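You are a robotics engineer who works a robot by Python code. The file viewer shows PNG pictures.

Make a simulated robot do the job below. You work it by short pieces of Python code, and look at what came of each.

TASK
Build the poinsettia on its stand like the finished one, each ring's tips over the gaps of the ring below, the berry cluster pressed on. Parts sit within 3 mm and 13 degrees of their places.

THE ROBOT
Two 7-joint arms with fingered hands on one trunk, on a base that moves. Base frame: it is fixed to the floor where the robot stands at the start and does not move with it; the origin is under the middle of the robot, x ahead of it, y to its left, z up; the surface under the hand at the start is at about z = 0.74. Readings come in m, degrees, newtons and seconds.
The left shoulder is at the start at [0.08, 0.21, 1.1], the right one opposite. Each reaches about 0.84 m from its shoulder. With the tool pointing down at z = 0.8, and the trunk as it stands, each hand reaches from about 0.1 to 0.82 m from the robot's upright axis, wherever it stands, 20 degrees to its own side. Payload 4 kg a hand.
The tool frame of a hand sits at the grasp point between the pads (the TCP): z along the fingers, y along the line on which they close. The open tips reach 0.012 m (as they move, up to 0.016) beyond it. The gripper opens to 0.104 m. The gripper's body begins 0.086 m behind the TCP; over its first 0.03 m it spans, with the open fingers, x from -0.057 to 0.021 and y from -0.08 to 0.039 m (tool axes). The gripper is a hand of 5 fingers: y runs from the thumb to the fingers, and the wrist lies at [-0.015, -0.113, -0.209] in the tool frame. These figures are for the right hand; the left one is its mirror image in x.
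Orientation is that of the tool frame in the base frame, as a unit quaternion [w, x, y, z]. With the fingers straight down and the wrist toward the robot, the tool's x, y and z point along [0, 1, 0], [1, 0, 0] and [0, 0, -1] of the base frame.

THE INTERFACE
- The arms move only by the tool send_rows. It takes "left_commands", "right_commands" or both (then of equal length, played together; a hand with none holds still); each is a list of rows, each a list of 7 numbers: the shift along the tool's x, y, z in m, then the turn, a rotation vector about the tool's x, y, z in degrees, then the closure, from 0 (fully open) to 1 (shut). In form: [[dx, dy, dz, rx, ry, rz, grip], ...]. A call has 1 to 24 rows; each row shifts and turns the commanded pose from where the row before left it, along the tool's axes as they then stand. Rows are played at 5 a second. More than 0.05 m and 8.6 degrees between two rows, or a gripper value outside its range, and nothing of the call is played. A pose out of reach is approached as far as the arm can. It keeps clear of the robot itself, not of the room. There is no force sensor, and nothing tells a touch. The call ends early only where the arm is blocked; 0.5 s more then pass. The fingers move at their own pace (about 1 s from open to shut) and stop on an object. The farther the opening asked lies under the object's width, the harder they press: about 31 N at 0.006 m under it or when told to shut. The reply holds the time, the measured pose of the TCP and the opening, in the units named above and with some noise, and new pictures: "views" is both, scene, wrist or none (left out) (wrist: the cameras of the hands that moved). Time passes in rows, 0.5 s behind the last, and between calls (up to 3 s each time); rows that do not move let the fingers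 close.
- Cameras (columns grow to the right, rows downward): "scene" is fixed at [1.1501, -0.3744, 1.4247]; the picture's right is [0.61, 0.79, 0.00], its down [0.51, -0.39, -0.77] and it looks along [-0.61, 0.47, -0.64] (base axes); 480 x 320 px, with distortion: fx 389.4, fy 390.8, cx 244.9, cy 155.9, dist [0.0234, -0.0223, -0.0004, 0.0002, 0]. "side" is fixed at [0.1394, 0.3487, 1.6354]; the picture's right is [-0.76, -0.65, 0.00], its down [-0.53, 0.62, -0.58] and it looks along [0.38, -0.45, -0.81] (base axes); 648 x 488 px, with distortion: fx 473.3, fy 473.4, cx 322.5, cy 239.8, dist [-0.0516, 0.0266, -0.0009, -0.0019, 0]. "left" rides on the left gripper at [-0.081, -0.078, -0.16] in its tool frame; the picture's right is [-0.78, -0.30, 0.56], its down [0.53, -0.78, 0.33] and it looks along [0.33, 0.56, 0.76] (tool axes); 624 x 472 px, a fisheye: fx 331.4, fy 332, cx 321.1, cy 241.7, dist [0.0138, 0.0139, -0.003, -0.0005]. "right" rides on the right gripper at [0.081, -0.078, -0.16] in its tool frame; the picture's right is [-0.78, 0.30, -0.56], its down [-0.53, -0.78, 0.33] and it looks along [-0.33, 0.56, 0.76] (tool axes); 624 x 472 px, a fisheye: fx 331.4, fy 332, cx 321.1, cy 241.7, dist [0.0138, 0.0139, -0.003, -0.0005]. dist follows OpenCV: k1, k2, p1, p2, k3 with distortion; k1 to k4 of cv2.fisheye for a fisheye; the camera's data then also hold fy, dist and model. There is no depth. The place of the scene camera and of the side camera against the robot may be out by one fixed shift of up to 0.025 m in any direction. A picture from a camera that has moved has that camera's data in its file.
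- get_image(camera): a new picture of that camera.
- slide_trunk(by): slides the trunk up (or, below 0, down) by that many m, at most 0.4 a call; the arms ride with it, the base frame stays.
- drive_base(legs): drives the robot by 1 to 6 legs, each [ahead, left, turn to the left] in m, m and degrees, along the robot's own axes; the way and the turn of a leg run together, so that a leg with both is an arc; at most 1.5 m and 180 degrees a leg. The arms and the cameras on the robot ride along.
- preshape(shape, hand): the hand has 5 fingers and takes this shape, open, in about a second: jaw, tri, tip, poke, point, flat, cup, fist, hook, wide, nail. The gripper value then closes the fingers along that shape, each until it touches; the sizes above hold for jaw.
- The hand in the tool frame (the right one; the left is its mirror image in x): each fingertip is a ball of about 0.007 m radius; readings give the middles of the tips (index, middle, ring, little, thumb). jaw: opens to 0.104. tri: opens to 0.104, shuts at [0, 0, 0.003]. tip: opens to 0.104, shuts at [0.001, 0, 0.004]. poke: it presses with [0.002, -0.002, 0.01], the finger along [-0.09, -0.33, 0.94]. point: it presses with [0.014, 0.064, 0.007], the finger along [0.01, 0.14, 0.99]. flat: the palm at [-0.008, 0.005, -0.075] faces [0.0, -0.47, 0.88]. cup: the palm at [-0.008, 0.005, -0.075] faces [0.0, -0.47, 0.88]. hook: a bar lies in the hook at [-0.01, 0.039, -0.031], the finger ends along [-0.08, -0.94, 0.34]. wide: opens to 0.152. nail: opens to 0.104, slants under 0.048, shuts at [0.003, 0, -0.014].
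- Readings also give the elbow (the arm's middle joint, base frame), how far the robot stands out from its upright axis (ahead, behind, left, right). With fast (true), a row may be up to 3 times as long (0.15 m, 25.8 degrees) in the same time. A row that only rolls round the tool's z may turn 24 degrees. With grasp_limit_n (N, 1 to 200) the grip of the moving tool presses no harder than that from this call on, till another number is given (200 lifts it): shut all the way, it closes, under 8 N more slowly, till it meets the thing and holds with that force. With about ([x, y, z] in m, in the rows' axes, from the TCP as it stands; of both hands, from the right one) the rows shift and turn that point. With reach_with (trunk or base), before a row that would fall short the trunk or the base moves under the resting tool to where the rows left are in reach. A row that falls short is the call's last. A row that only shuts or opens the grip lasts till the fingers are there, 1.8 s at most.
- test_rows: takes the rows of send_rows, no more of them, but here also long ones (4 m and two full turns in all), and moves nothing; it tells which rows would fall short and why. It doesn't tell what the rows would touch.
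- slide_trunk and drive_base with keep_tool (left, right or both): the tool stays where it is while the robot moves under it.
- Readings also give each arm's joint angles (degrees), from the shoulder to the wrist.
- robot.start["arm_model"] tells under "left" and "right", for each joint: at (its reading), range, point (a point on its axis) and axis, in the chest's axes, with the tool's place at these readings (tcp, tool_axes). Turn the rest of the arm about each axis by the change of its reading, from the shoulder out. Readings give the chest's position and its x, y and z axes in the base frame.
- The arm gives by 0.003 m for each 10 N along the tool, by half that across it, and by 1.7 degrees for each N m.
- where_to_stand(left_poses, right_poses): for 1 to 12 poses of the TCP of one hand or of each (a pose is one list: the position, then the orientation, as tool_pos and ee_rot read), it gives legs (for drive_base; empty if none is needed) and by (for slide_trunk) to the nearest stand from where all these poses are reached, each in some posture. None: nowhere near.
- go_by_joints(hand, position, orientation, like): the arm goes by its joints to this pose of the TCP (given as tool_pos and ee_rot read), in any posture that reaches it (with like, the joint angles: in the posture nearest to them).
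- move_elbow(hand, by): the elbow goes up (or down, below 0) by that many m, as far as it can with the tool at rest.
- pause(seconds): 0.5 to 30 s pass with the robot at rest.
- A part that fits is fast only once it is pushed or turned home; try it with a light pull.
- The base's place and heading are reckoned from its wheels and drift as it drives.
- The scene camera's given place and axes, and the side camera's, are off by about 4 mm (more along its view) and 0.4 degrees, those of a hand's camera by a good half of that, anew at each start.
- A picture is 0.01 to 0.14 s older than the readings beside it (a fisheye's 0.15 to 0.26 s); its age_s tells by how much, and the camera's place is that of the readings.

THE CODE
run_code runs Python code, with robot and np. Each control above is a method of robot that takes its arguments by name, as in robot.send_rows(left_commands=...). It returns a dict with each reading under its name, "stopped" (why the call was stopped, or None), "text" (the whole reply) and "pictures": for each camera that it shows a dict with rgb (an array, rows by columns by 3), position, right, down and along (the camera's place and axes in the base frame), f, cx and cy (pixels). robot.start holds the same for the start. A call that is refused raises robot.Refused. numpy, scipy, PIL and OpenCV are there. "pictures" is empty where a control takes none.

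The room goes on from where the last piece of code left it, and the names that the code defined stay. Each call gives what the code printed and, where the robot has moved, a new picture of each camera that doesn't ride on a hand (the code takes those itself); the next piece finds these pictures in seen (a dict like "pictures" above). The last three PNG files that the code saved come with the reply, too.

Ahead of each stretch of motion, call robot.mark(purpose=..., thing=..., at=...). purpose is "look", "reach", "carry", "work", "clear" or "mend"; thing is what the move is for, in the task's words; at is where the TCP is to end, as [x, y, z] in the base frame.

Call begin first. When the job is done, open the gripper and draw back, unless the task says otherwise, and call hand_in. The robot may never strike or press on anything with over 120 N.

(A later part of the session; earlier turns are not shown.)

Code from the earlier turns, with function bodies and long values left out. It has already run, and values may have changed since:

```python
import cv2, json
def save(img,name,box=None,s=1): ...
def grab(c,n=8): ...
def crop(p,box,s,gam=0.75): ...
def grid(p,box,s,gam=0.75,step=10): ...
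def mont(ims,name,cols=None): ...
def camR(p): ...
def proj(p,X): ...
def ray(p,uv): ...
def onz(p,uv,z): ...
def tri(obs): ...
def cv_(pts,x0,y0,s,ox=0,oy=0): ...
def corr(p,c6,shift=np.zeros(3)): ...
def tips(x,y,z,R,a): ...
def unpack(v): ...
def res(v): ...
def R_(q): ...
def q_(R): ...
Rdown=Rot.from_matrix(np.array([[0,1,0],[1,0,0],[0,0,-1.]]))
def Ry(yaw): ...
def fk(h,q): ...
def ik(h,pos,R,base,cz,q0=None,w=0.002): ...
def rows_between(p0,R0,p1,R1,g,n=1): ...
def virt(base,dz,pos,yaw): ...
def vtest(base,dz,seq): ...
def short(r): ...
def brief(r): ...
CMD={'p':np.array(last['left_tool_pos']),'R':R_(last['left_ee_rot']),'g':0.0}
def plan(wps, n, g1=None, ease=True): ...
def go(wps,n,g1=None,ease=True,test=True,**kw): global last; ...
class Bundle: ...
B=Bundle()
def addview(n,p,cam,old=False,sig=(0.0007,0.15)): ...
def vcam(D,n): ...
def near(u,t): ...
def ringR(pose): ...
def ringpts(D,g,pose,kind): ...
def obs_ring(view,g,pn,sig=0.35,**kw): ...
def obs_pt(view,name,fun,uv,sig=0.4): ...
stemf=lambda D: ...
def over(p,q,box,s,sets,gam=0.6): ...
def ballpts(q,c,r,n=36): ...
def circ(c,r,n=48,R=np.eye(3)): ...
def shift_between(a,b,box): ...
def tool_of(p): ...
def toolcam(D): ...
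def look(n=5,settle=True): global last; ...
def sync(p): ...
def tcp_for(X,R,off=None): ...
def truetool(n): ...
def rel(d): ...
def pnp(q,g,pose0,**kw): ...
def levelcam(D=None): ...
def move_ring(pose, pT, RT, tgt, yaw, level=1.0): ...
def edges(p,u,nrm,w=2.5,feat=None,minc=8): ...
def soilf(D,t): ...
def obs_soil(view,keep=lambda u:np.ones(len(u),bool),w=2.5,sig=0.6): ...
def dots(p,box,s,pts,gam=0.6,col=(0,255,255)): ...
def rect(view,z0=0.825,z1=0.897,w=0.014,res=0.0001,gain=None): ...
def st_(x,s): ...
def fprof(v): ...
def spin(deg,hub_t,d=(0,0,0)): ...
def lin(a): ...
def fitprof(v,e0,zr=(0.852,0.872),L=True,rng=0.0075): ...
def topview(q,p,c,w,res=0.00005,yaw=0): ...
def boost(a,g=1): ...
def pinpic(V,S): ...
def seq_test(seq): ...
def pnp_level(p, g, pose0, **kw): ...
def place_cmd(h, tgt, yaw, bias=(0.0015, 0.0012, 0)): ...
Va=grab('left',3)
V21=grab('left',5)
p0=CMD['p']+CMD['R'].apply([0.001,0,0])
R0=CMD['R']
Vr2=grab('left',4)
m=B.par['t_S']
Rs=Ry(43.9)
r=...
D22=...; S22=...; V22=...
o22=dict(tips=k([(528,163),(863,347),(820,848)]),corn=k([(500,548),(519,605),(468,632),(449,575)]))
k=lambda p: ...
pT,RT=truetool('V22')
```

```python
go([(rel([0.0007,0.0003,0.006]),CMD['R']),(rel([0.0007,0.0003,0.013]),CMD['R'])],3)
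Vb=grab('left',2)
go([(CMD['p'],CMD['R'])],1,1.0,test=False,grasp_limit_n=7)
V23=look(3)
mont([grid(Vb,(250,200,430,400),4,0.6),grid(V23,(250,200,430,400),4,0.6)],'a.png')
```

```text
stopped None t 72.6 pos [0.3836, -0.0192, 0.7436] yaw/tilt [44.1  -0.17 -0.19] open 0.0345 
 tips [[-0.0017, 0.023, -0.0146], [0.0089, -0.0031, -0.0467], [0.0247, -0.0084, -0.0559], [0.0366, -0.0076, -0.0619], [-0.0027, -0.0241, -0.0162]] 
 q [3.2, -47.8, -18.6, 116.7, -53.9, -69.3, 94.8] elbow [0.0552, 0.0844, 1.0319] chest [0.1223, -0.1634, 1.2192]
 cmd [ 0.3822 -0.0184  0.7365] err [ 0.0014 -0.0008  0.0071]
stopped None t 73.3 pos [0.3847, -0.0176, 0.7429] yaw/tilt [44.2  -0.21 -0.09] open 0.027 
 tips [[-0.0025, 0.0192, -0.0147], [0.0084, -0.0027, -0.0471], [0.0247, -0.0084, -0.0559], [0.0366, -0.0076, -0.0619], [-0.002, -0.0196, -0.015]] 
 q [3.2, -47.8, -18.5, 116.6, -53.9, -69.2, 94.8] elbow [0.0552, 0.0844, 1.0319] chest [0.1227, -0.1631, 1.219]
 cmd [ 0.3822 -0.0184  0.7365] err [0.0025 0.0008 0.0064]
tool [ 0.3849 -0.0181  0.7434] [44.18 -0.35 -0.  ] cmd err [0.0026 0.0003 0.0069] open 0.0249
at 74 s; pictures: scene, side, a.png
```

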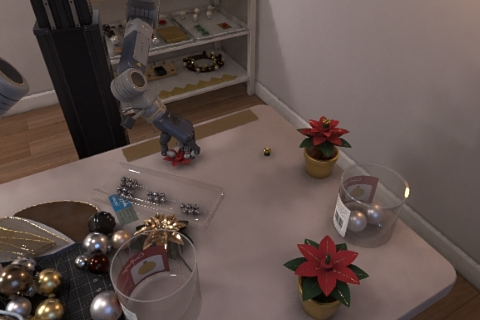

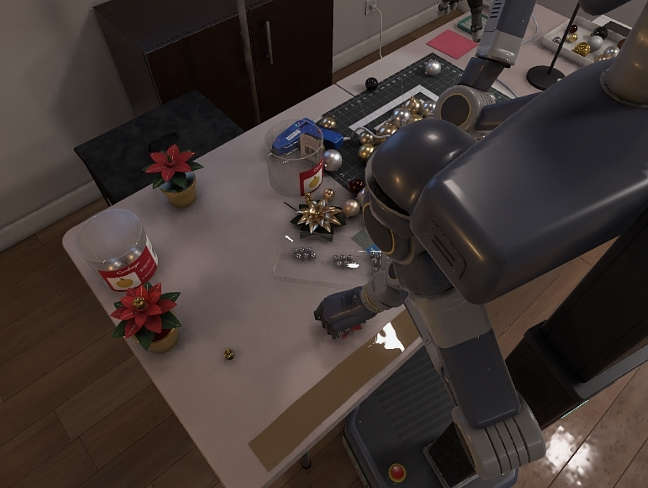

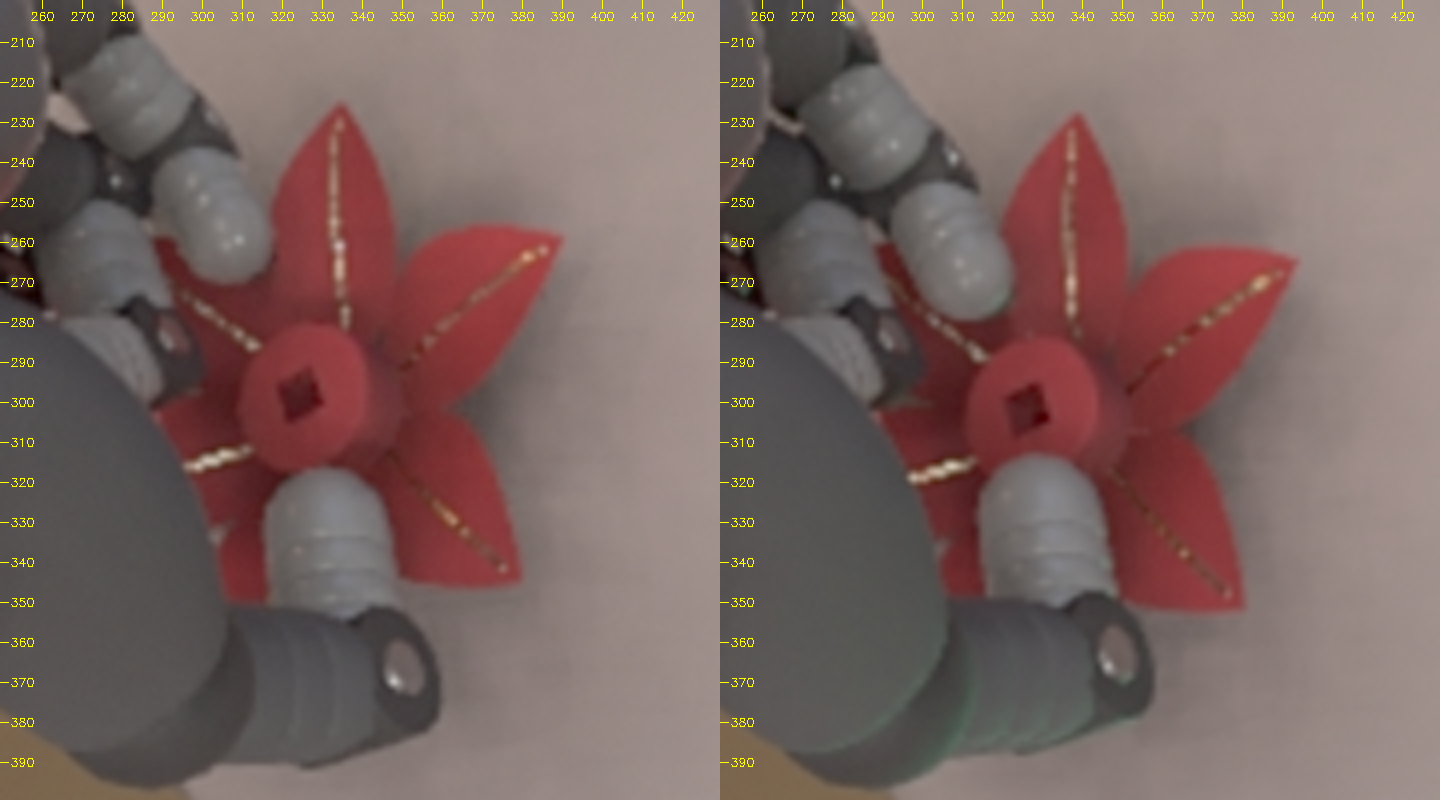

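```python
go([(CMD['p']+[0,0,0.0035],CMD['R'])],2)
V24=look(4)
mont([grid(V24,(250,200,430,400),6,0.6)],'a.png')
```

```text
stopped None t 74.7 pos [0.3842, -0.0193, 0.7431] yaw/tilt [43.99  0.09 -0.21] open 0.0163 
 tips [[-0.0041, 0.0112, -0.0138], [0.0075, -0.0031, -0.0489], [0.025, -0.0061, -0.0577], [0.0356, -0.0077, -0.0636], [-0.0033, -0.0212, -0.0148]] 
 q [3.2, -48.0, -18.6, 116.8, -53.7, -69.3, 94.6] elbow [0.0574, 0.0826, 1.0323] chest [0.1225, -0.1643, 1.2193]
 cmd [ 0.3822 -0.0184  0.74  ] err [ 0.002  -0.0009  0.0031]
tool [ 0.3829 -0.0203  0.7441] [43.99  0.13 -0.33] cmd err [ 0.0007 -0.002   0.0041] open 0.0154
at 75 s; pictures: scene, side, a.png
```

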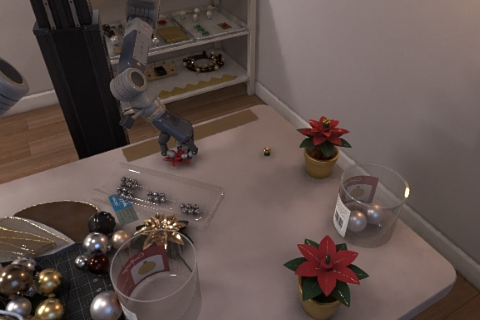

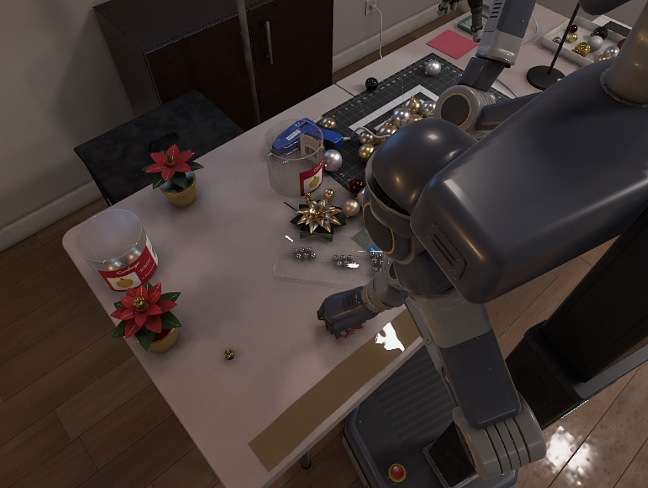

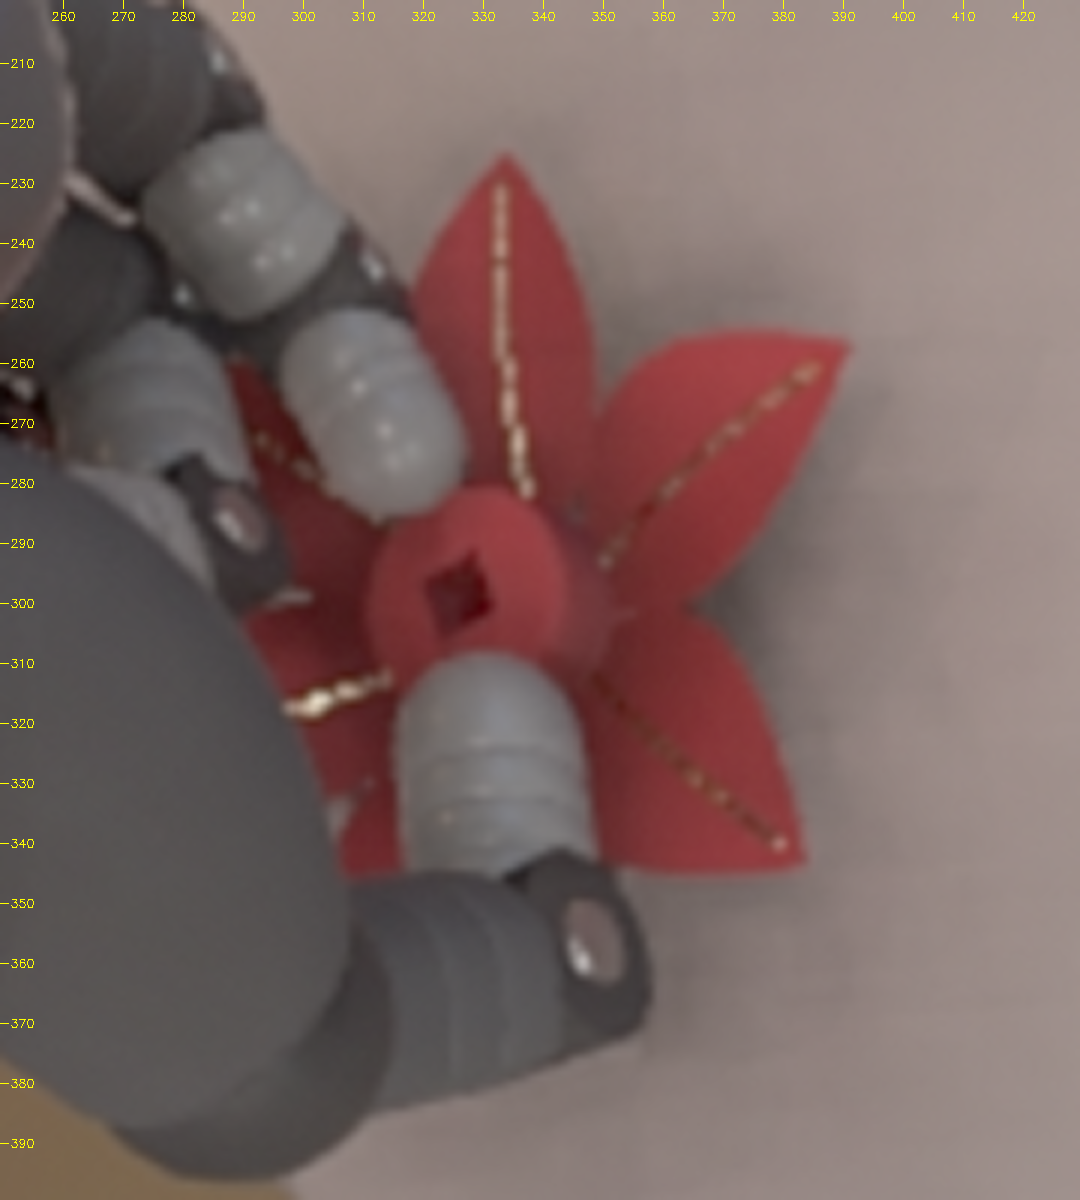

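```python
robot.mark(purpose='carry',thing='small red ring',at=[0.911,-0.024,0.87])
go([(CMD['p']+[0,0,0.028],CMD['R'])],5)
V25=look(5)
mont([grid(V25,(250,200,430,400),6,0.6)],'a.png')
```

```text
stopped None t 77.2 pos [0.3841, -0.0176, 0.7685] yaw/tilt [44.1   0.35 -0.23] open 0.016 
 tips [[-0.0032, 0.0111, -0.0124], [0.0078, -0.0028, -0.0536], [0.0247, -0.0051, -0.0618], [0.036, -0.0072, -0.0672], [-0.0014, -0.0212, -0.0151]] 
 q [3.2, -49.5, -19.6, 122.1, -53.5, -72.1, 91.6] elbow [0.0479, 0.0843, 1.0415] chest [0.1228, -0.164, 1.2193]
 cmd [ 0.3822 -0.0184  0.768 ] err [0.0019 0.0008 0.0005]
tool [ 0.3832 -0.0174  0.7697] [44.05  0.17 -0.2 ] cmd err [0.0009 0.001  0.0017] open 0.016
at 78 s; pictures: scene, side, a.png
```

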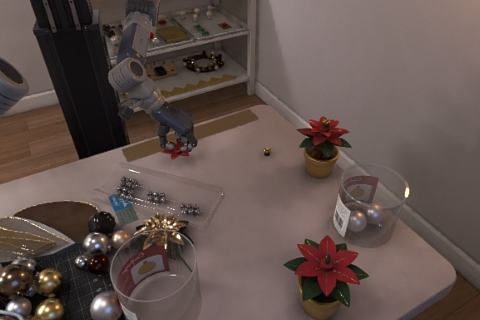

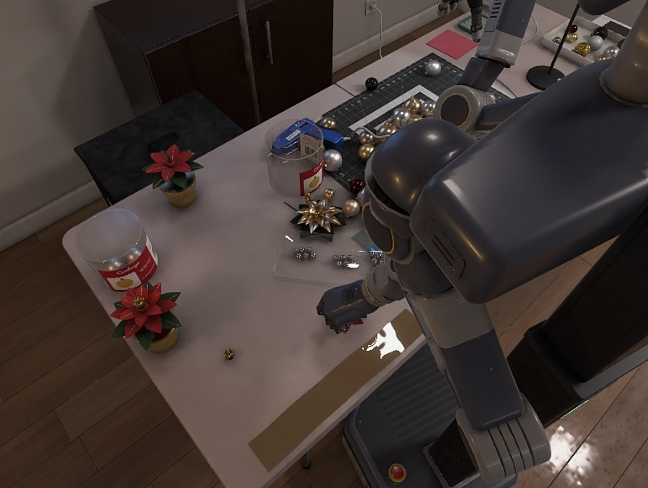

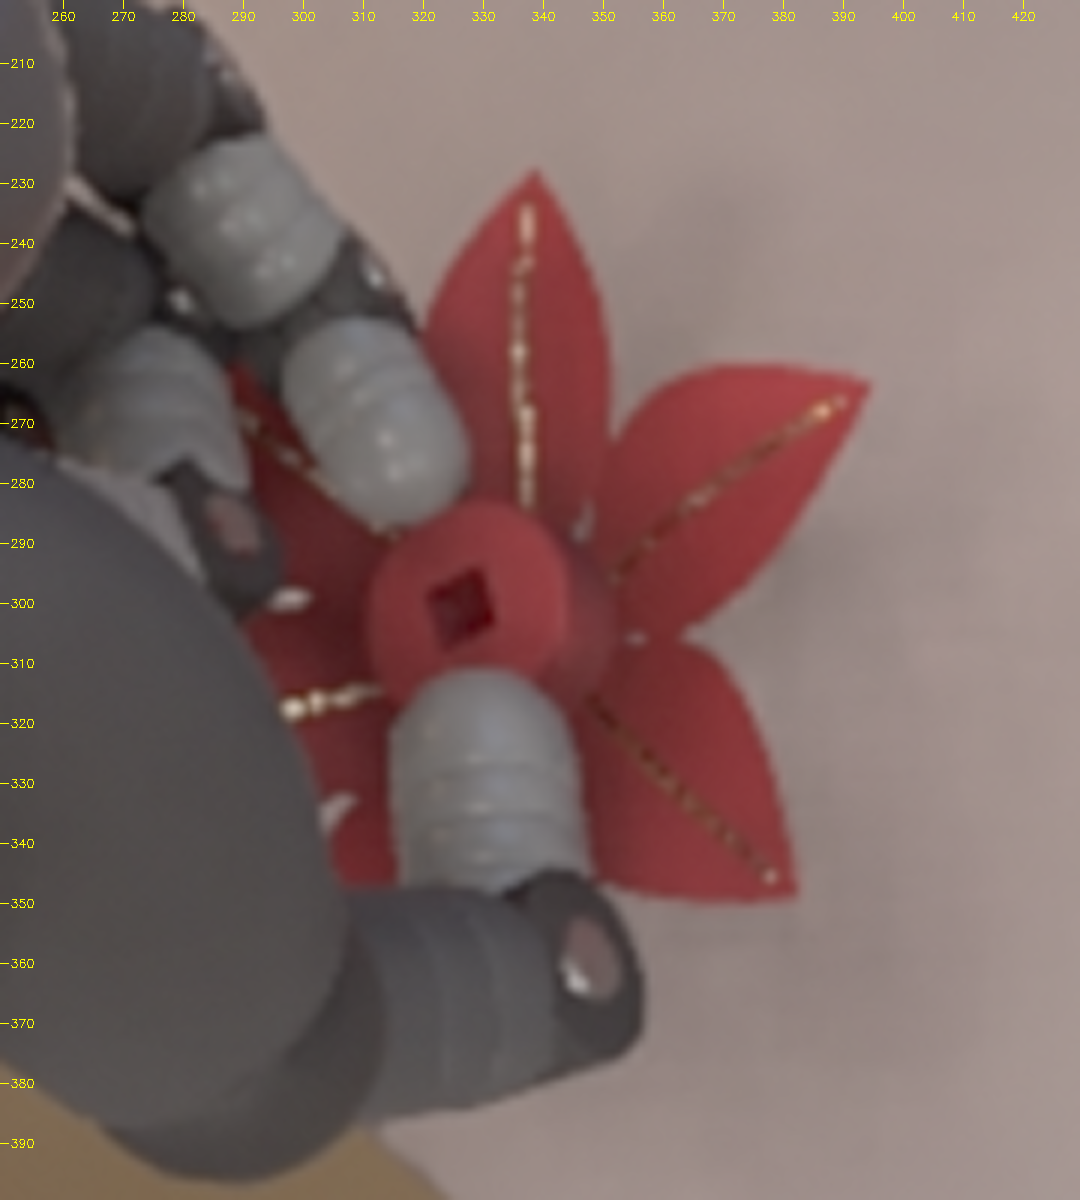

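```python
lc=levelcam(); k=lambda p:cv_(p,250,200,6)
h25=pnp(lc,'S',[-0.003,-0.002,0.009,26,0,0],tips=k([(537,167),(874,385),(797,899)]),val=k([(682,636),(612,440)]),corn=k([(480,565),(497,623),(445,647),(426,590)]))
h25u=h25.copy(); h25u[4:]*=0.6
sM=B.par['s2_M']
p1,R1=place_cmd(h25u,[sM[0],sM[1],0.9125],43.3,bias=(0.0008,0.0012,0)); print(p1,(R1*Rdown.inv()).as_euler('zyx',degrees=True))
go([((0.45,0.0,0.815),Ry(41)),((0.70,0.0,0.90),Ry(27)),(p1+[-0.03,0.003,0.004],R1),(p1,R1)],22)
V26=look(8); S26=grab('scene',10)
mont([grid(V26,(270,190,480,420),5,0.6)],'a.png')
mont([grid(S26,(275,205,380,320),10,0.6)],'b.png')
```

```text
S pose [-0.0035 -0.0015  0.0084] yaw 27.3 tilt [4.07 0.45] rms 0.21
[ 0.9131 -0.0238  0.9041] [15.9643 -0.9314 -2.2721]
stopped None t 83.2 pos [0.9134, -0.0216, 0.9037] yaw/tilt [16.34 -0.83 -2.34] open 0.0157 
 tips [[-0.0032, 0.0111, -0.0124], [0.0078, -0.0037, -0.0552], [0.0249, -0.0051, -0.0618], [0.0371, -0.0059, -0.0668], [-0.0022, -0.02, -0.0147]] 
 q [17.1, 54.1, 4.9, 48.8, -13.5, -66.6, 19.6] elbow [0.5073, -0.0266, 1.0276] chest [0.1252, -0.1646, 1.2194]
 cmd [ 0.9131 -0.0238  0.9041] err [ 0.0003  0.0022 -0.0004]
tool [ 0.9141 -0.0217  0.9054] [16.29 -0.87 -2.4 ] cmd err [0.001  0.0022 0.0013] open 0.0157
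at 84 s; pictures: scene, side, a.png, b.png
```

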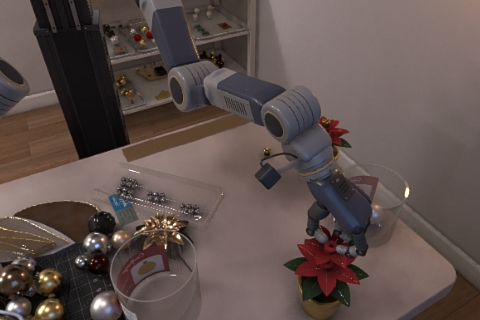

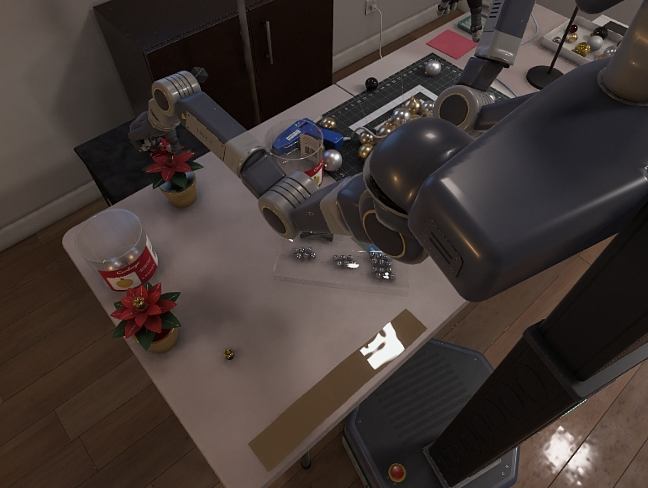

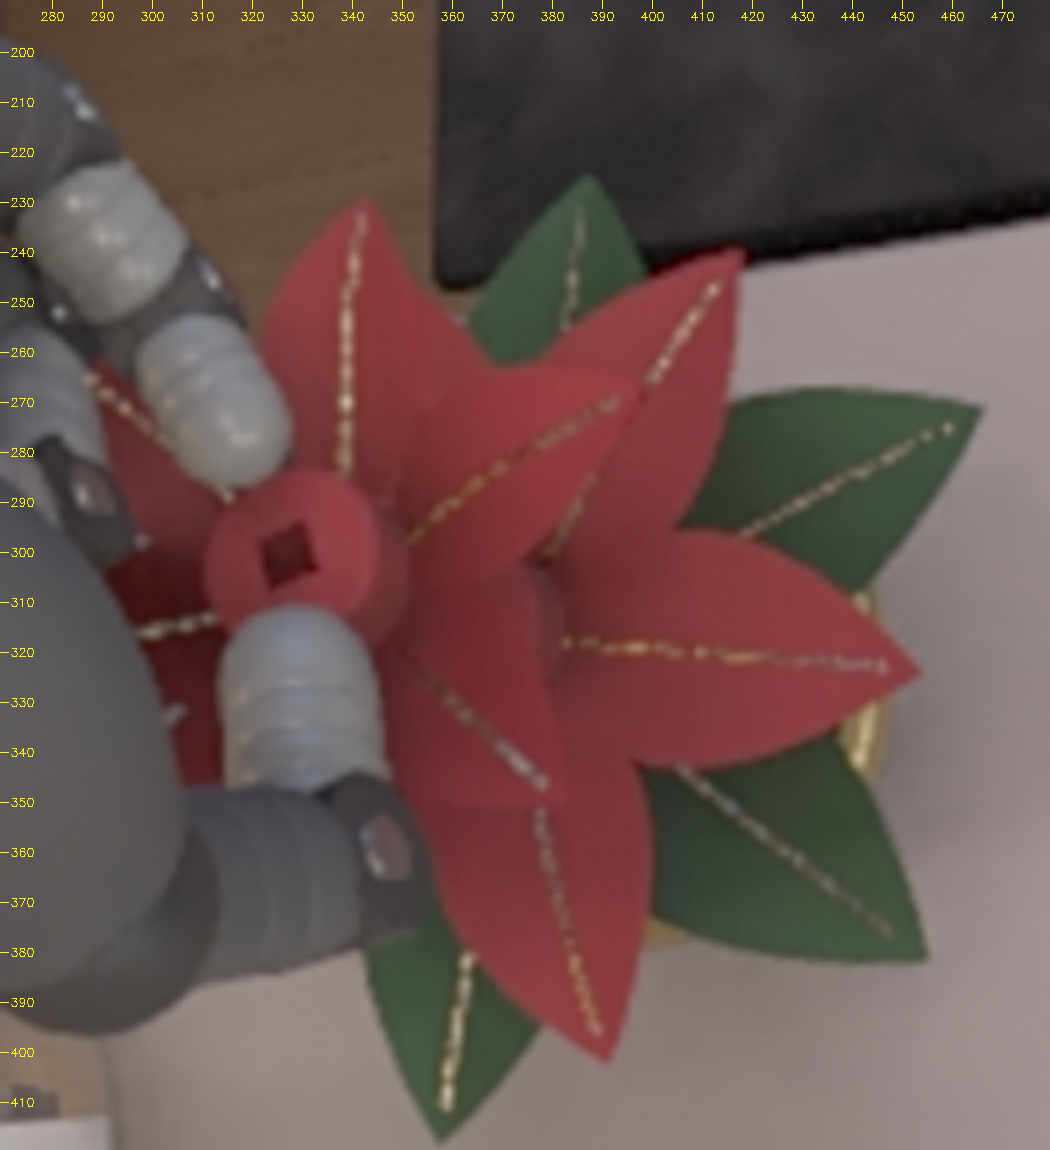

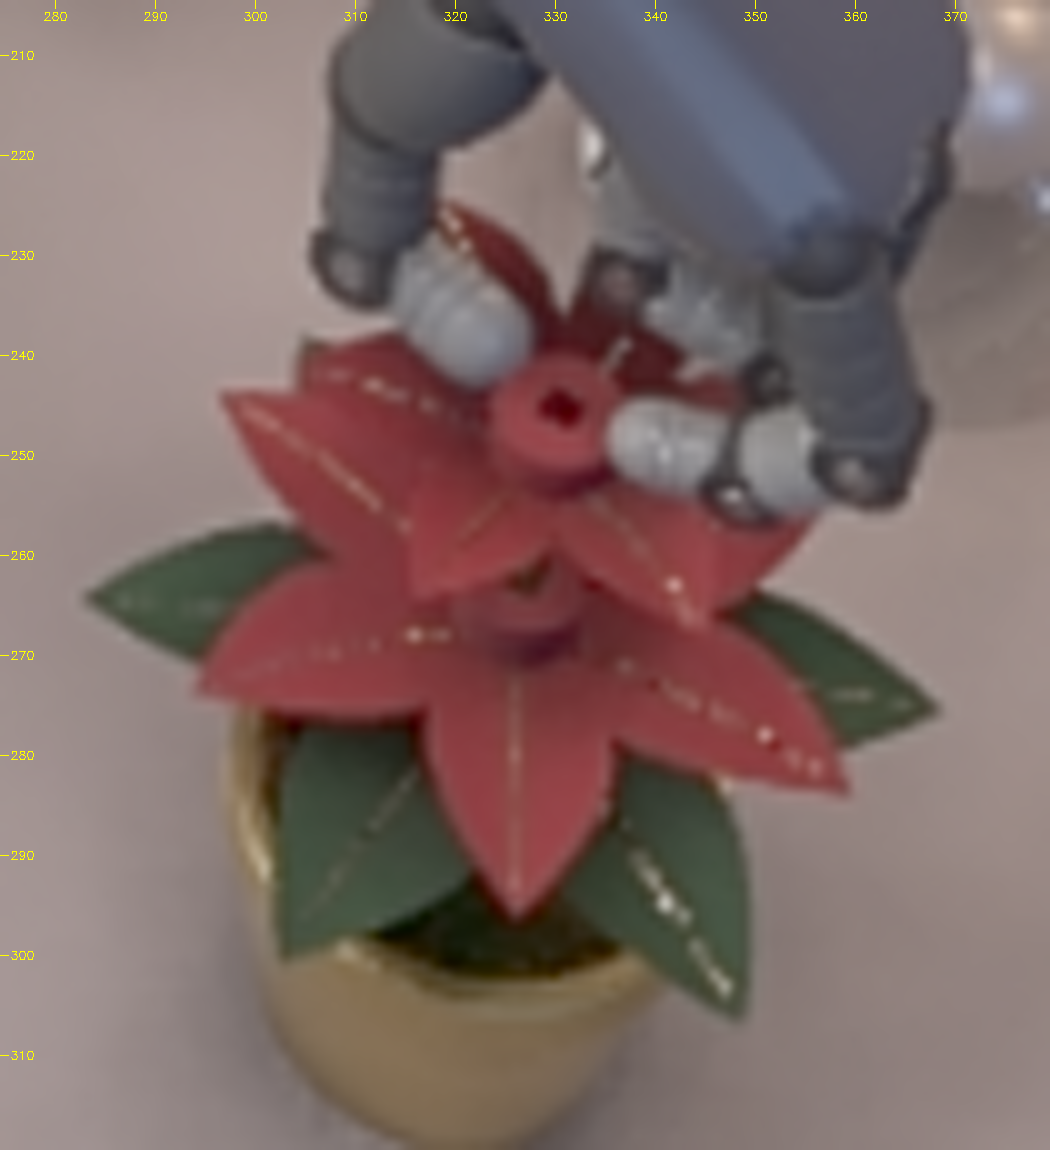

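```python
def red(p,box,s,lo,hi):
    x0,y0,x1,y1=box; a=p['rgbf'][y0:y1,x0:x1,0]; a=cv2.resize(a,None,fx=s,fy=s,interpolation=cv2.INTER_CUBIC)
    a=np.clip((a-lo)*255/(hi-lo),0,255).astype(np.uint8); return np.dstack([a]*3)
print(V26['rgbf'][280,370],V26['rgbf'][340,365],S26['rgbf'][258,320])
mont([red(V26,(300,220,410,365),8,55,125),red(S26,(295,215,365,280),12,65,130)],'a.png')
```

```text
[89.25  20.25  21.125] [71.   15.75 19.  ] [93.  25.4 25.5]
at 84 s; pictures: a.png
```

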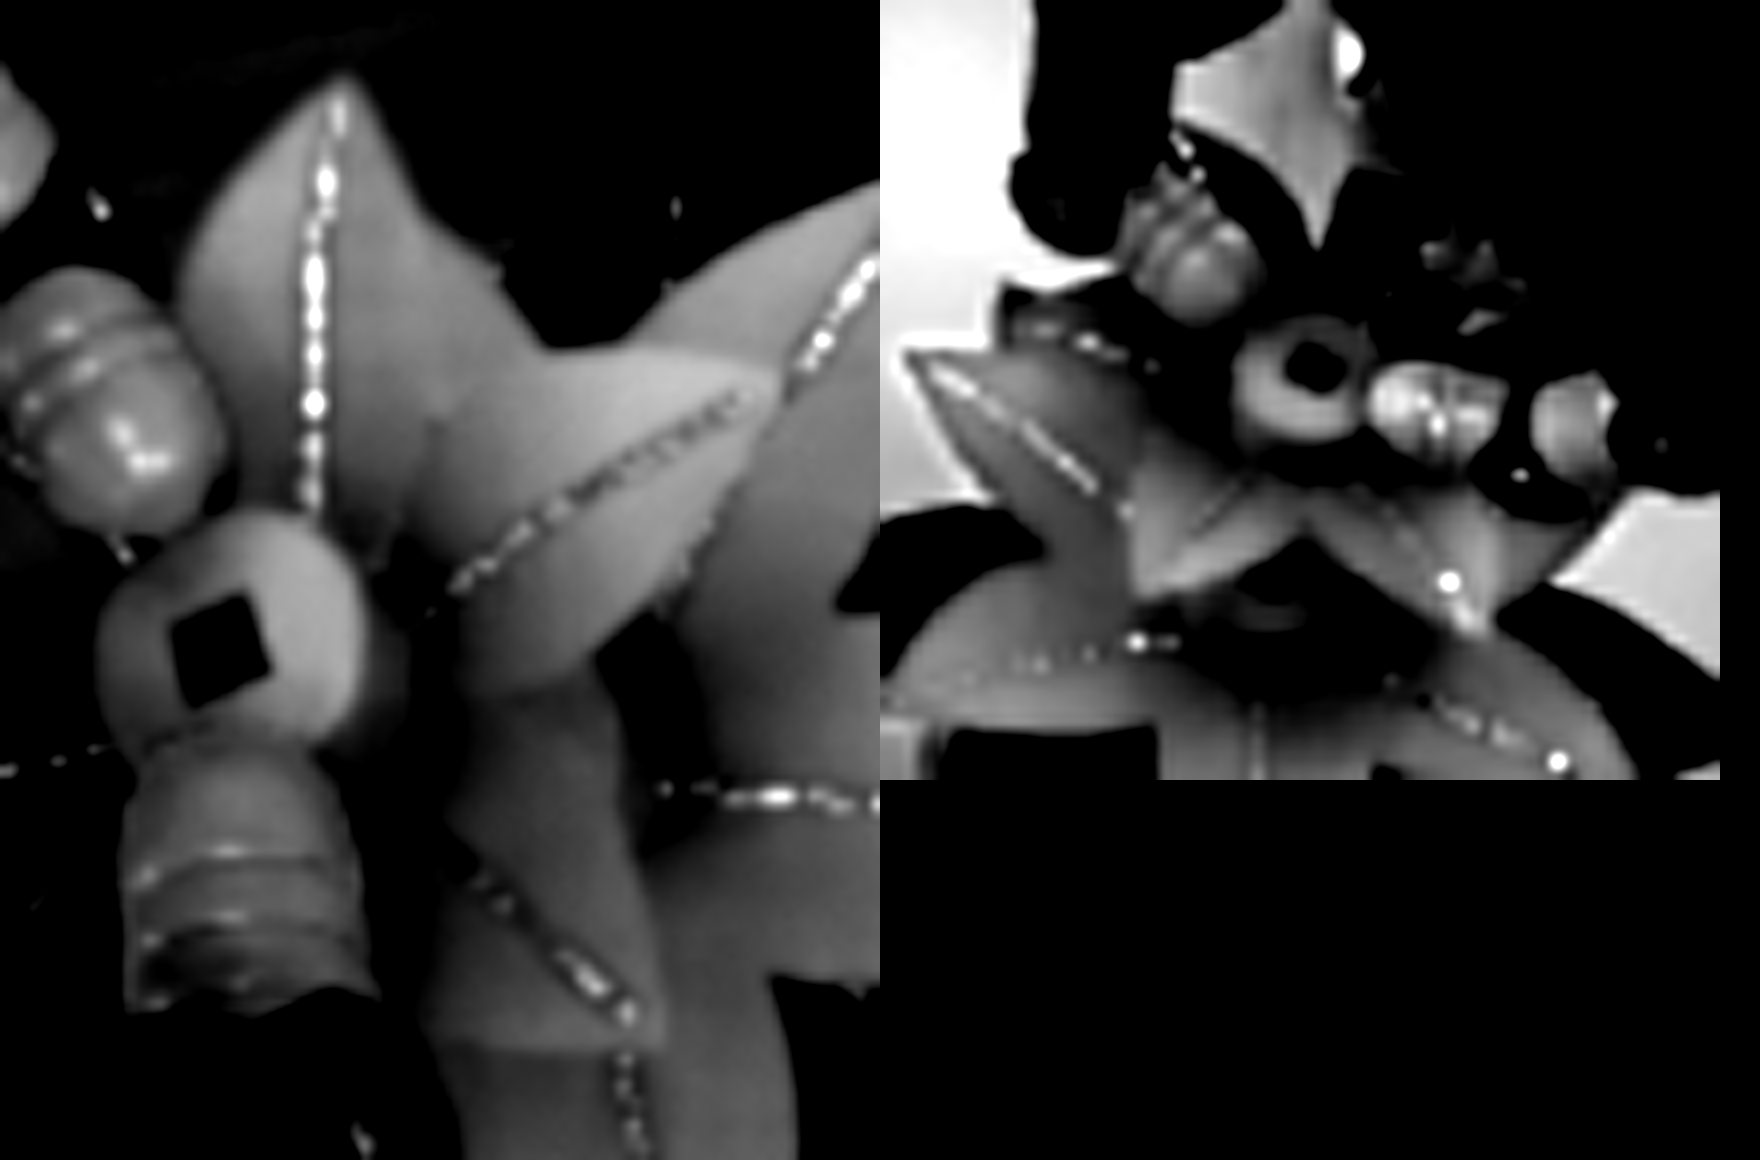

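```python
addview('V26',V26,'left',sig=(0.0009,0.15)); addview('S26',S26,'scene',True)
B.add('h26',[0.911,-0.023,0.912,42,0,0])
k=lambda p:cv_(p,300,220,8)
obs_ring('V26','S','h26',tips=k([(346,64),(784,378),(665,1052)]),corn=k([(249,591),(274,678),(191,712),(166,625)]))
k=lambda p:cv_(p,270,190,5)
obs_ring('V26','M','s2_M',tips=k([(746,248),(924,672),(611,1066)]),val=k([(674,527),(637,763)]))
obs_ring('V26','G','s2_G',tips=k([(590,171),(986,408),(930,961),(441,1145)]))
k=lambda p:cv_(p,275,205,10)
obs_ring('S26','S','h26',hole=k([(561,407)]),val=k([(563,325),(553,543)]))
obs_ring('S26','S','h26',sig=0.7,tips=cv_([(1137,603),(1487,637)],295,215,12,880))
B.solve(['h26','v_V26','s2_G','s2_M','v_Vr2'],quiet=True); B.show('h26','s2_G','s2_M','v_V26')
print({k:round(float(np.sqrt(np.mean(np.square(g(B.par))))),1) for k,g in B.fs[-5:]})
print('offset',B.par['h26'][:2]-B.par['s2_M'][:2],'tilt',np.degrees(B.par['h26'][4:]))
```

```text
h26 [ 0.9104 -0.0237  0.9121 42.253   0.066   0.0228] +- [0.0002 0.0003 0.0005 0.2352 0.0114 0.0108]
s2_G [ 0.9108 -0.0247  0.8539 43.9855 -0.0014 -0.0066] +- [0.0002 0.0002 0.0004 0.1272 0.0047 0.0043]
s2_M [ 0.9109 -0.025   0.8685 12.2868  0.0017 -0.0063] +- [0.0002 0.0002 0.0004 0.14   0.0053 0.0053]
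v_V26 [-0.0005  0.0005 -0.0016  0.0011  0.0018  0.0026] +- [0.0002 0.0003 0.0004 0.0024 0.0024 0.0021]
{'V26:h26': 1.6, 'V26:s2_M': 1.0, 'V26:s2_G': 0.7, 'S26:h26': 0.9}
offset [-0.0004  0.0013] tilt [3.7813 1.3047]
at 84 s; pictures: none, as the robot has not moved
```

```python
pT,RT=truetool('V26'); ax=(B.par['s2_M'][:2]+B.par['s2_G'][:2])/2
p1,R1=move_ring(B.par['h26'],pT,RT,[ax[0],ax[1],0.9085],43.2,level=0.85)
go([(p1,R1),(p1+[0,0,-0.0235],R1)],9)
V27=look(6); S27=grab('scene',8)
print('flower shift',shift_between(S26['rgbf'],S27['rgbf'],(298,285,352,312)))
mont([grid(V27,(270,180,480,430),4,0.6),grid(S27,(275,215,380,320),9,0.6)],'a.png')
mont([cv2.resize(boost(V27['rgbf'][284:316,310:342]),None,fx=18,fy=18,interpolation=cv2.INTER_LANCZOS4),pinpic(V27,S27)[1]],'b.png')
```

```text
stopped None t 85.9 pos [0.9152, -0.0231, 0.8755] yaw/tilt [17.19 -1.79 -5.31] open 0.0158 
 tips [[-0.0032, 0.0111, -0.0124], [0.0078, -0.0037, -0.0552], [0.0249, -0.0051, -0.0618], [0.0371, -0.0059, -0.0668], [-0.0014, -0.0202, -0.0157]] 
 q [17.4, 52.0, 6.1, 46.9, -11.9, -61.7, 20.9] elbow [0.4974, -0.0194, 1.0186] chest [0.1251, -0.1646, 1.2194]
 cmd [ 0.9136 -0.0253  0.8769] err [ 0.0016  0.0022 -0.0014]
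tool [ 0.9133 -0.0226  0.8761] [17.24 -1.75 -5.53] cmd err [-0.0003  0.0028 -0.0008] open 0.0158
flower shift [0.0442 0.0617]
at 86 s; pictures: scene, side, a.png, b.png
```

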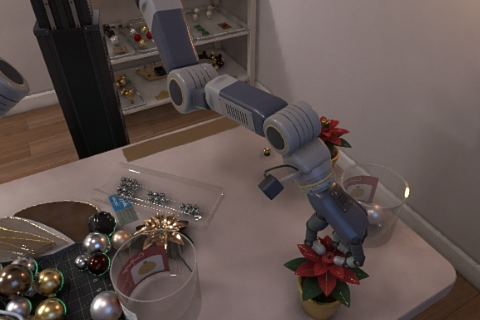

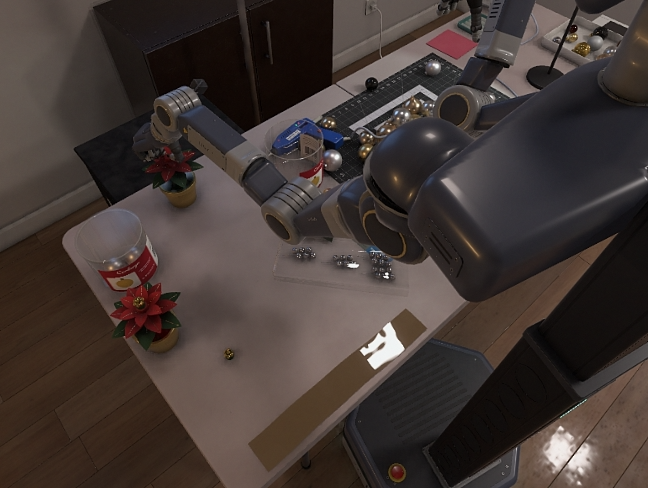

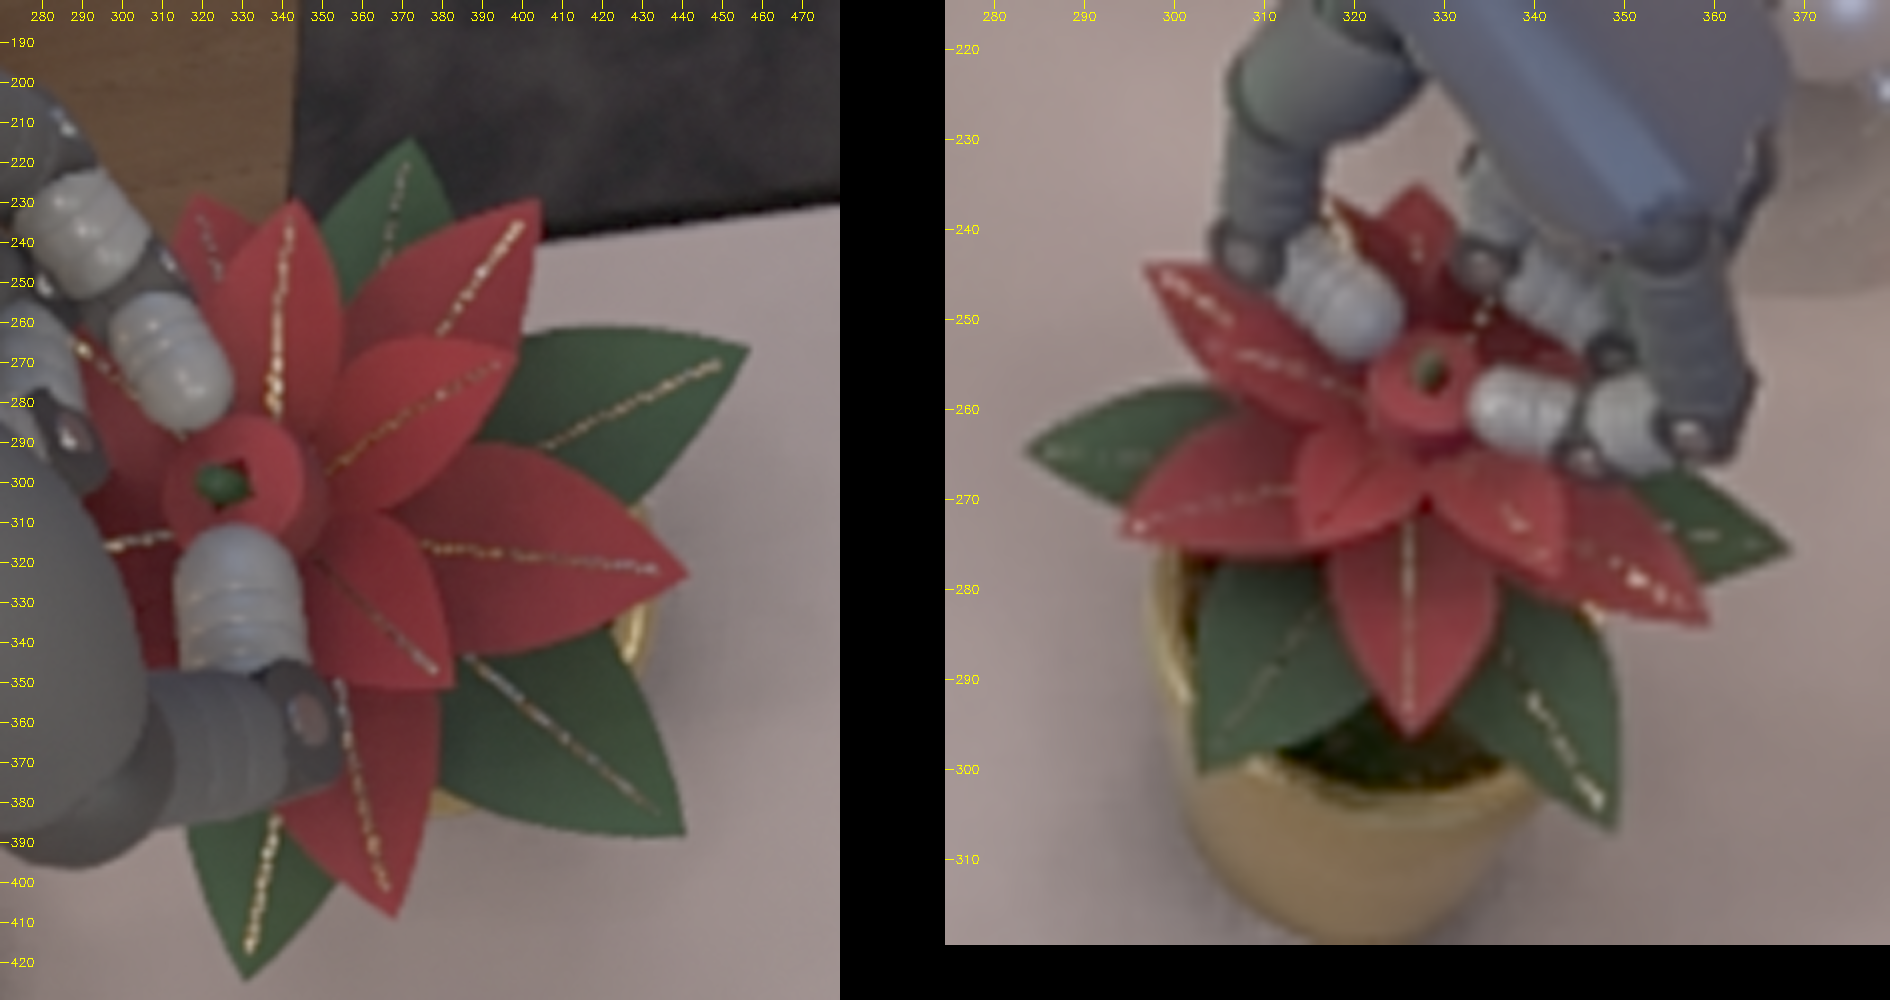

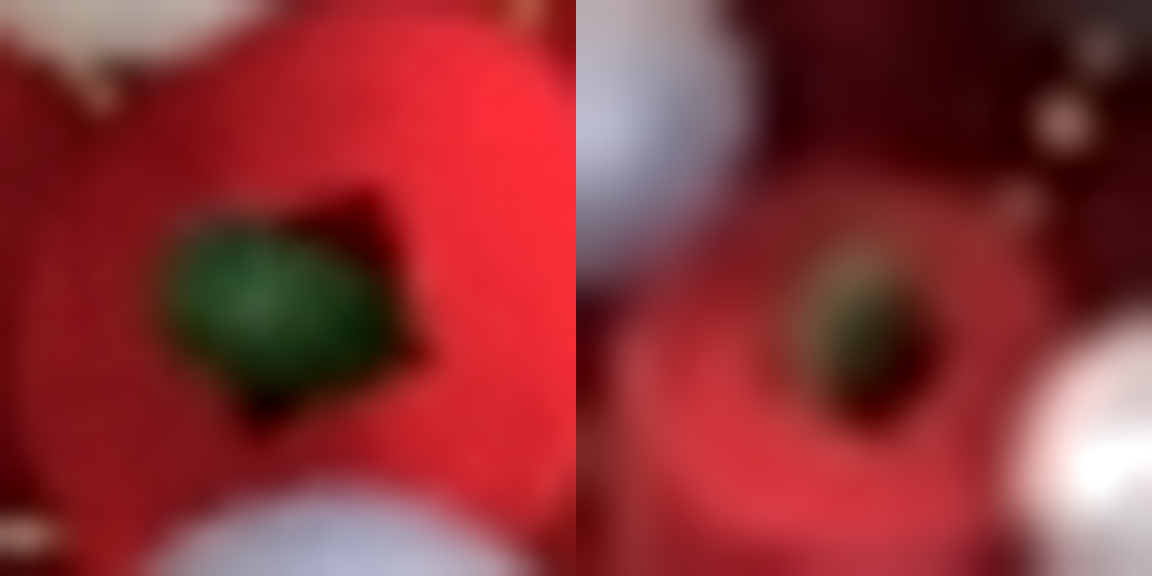

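```python
hub_t=np.array([-0.0015,-0.0035,-0.0084])
robot.mark(purpose='mend',thing='stand',at=[0.914,-0.025,0.876])
go([spin(-10,hub_t),spin(-20,hub_t),spin(-31,hub_t,(0,0,-0.0005))],9)
V28=look(6); S28=grab('scene',8)
mont([grid(V28,(270,180,480,430),4,0.6),grid(S28,(275,215,380,320),9,0.6)],'a.png')
```

```text
stopped None t 88.6 pos [0.9152, -0.0244, 0.8758] yaw/tilt [-13.77   1.2   -5.9 ] open 0.0155 
 tips [[-0.0032, 0.0111, -0.0124], [0.0078, -0.0037, -0.0552], [0.0249, -0.0051, -0.0618], [0.0371, -0.0059, -0.0668], [-0.0026, -0.0196, -0.015]] 
 q [23.9, 56.5, 7.8, 38.9, 12.5, -62.1, -22.1] elbow [0.5155, 0.0042, 1.0383] chest [0.1253, -0.1647, 1.2194]
 cmd [ 0.914  -0.0272  0.8764] err [ 0.0012  0.0028 -0.0006]
tool [ 0.9138 -0.0246  0.8766] [-13.58   1.28  -6.02] cmd err [-0.0002  0.0026  0.0002] open 0.0155
at 89 s; pictures: scene, side, a.png
```

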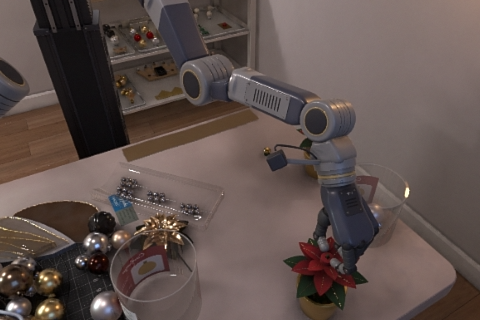

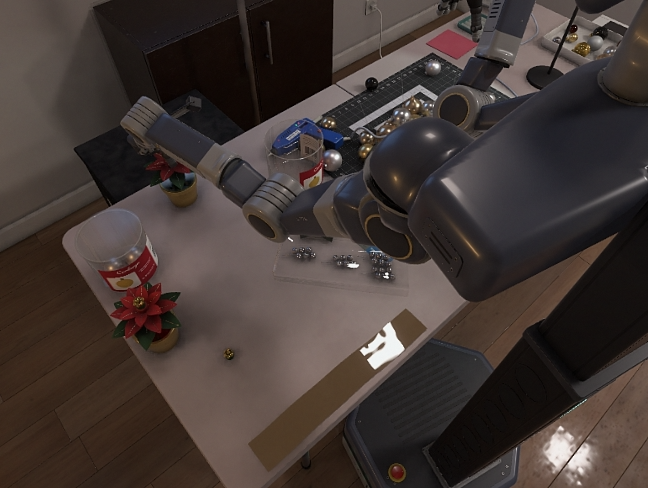

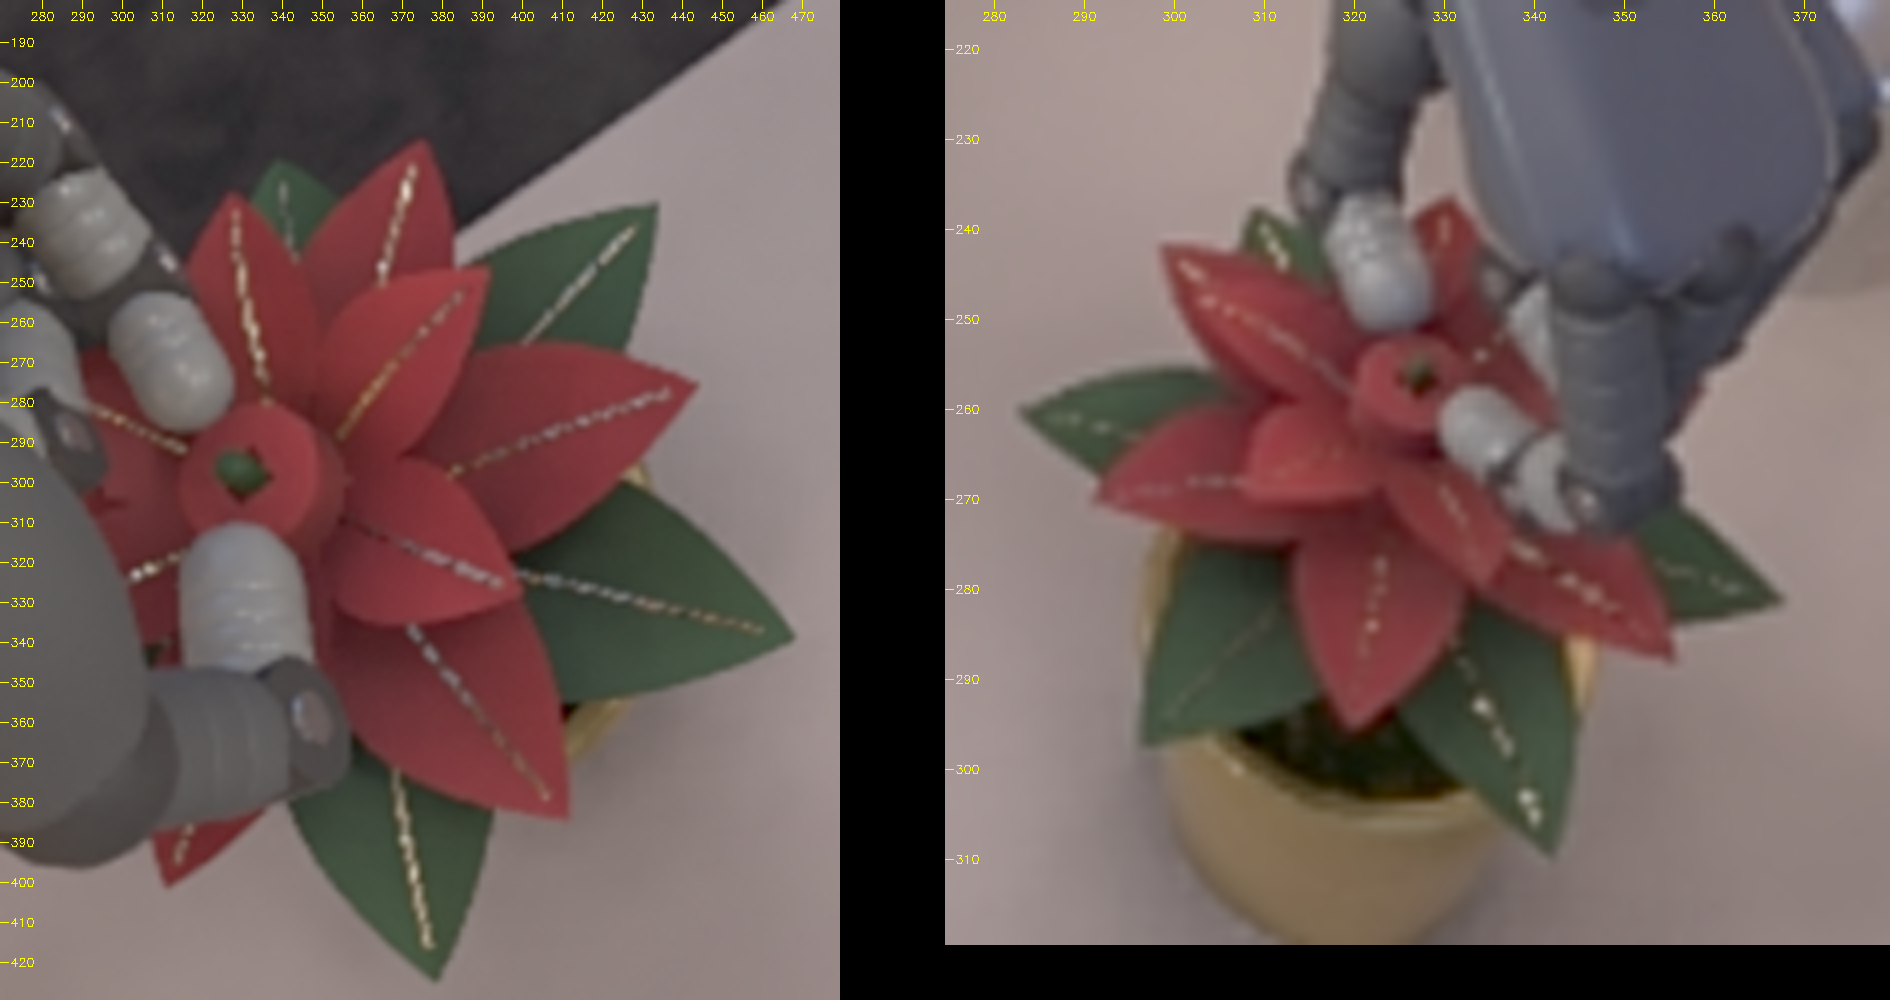

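```python
hub_t=np.array([-0.0035,-0.0028,-0.0084])
r=go([spin(-11,hub_t),spin(-22,hub_t)],7,grasp_limit_n=12)
V29=look(6); S29=grab('scene',8)
mont([grid(V29,(270,180,480,430),4,0.6),grid(S29,(275,215,380,320),9,0.6)],'a.png')
```

```text
stopped None t 91.0 pos [0.9147, -0.0265, 0.8758] yaw/tilt [-35.49   3.22  -5.27] open 0.0137 
 tips [[-0.0032, 0.0111, -0.0124], [0.0071, -0.0023, -0.0579], [0.0253, -0.0037, -0.0651], [0.0363, -0.0061, -0.0698], [-0.0017, -0.0198, -0.0153]] 
 q [28.0, 67.6, 9.6, 18.2, 23.9, -64.0, -51.1] elbow [0.5436, 0.0232, 1.0859] chest [0.1251, -0.1644, 1.2194]
 cmd [ 0.9144 -0.0287  0.8764] err [ 0.0003  0.0022 -0.0006]
tool [ 0.917  -0.0271  0.8763] [-35.5    3.48  -5.27] cmd err [ 0.0026  0.0016 -0.0001] open 0.0118
at 91 s; pictures: scene, side, a.png
```

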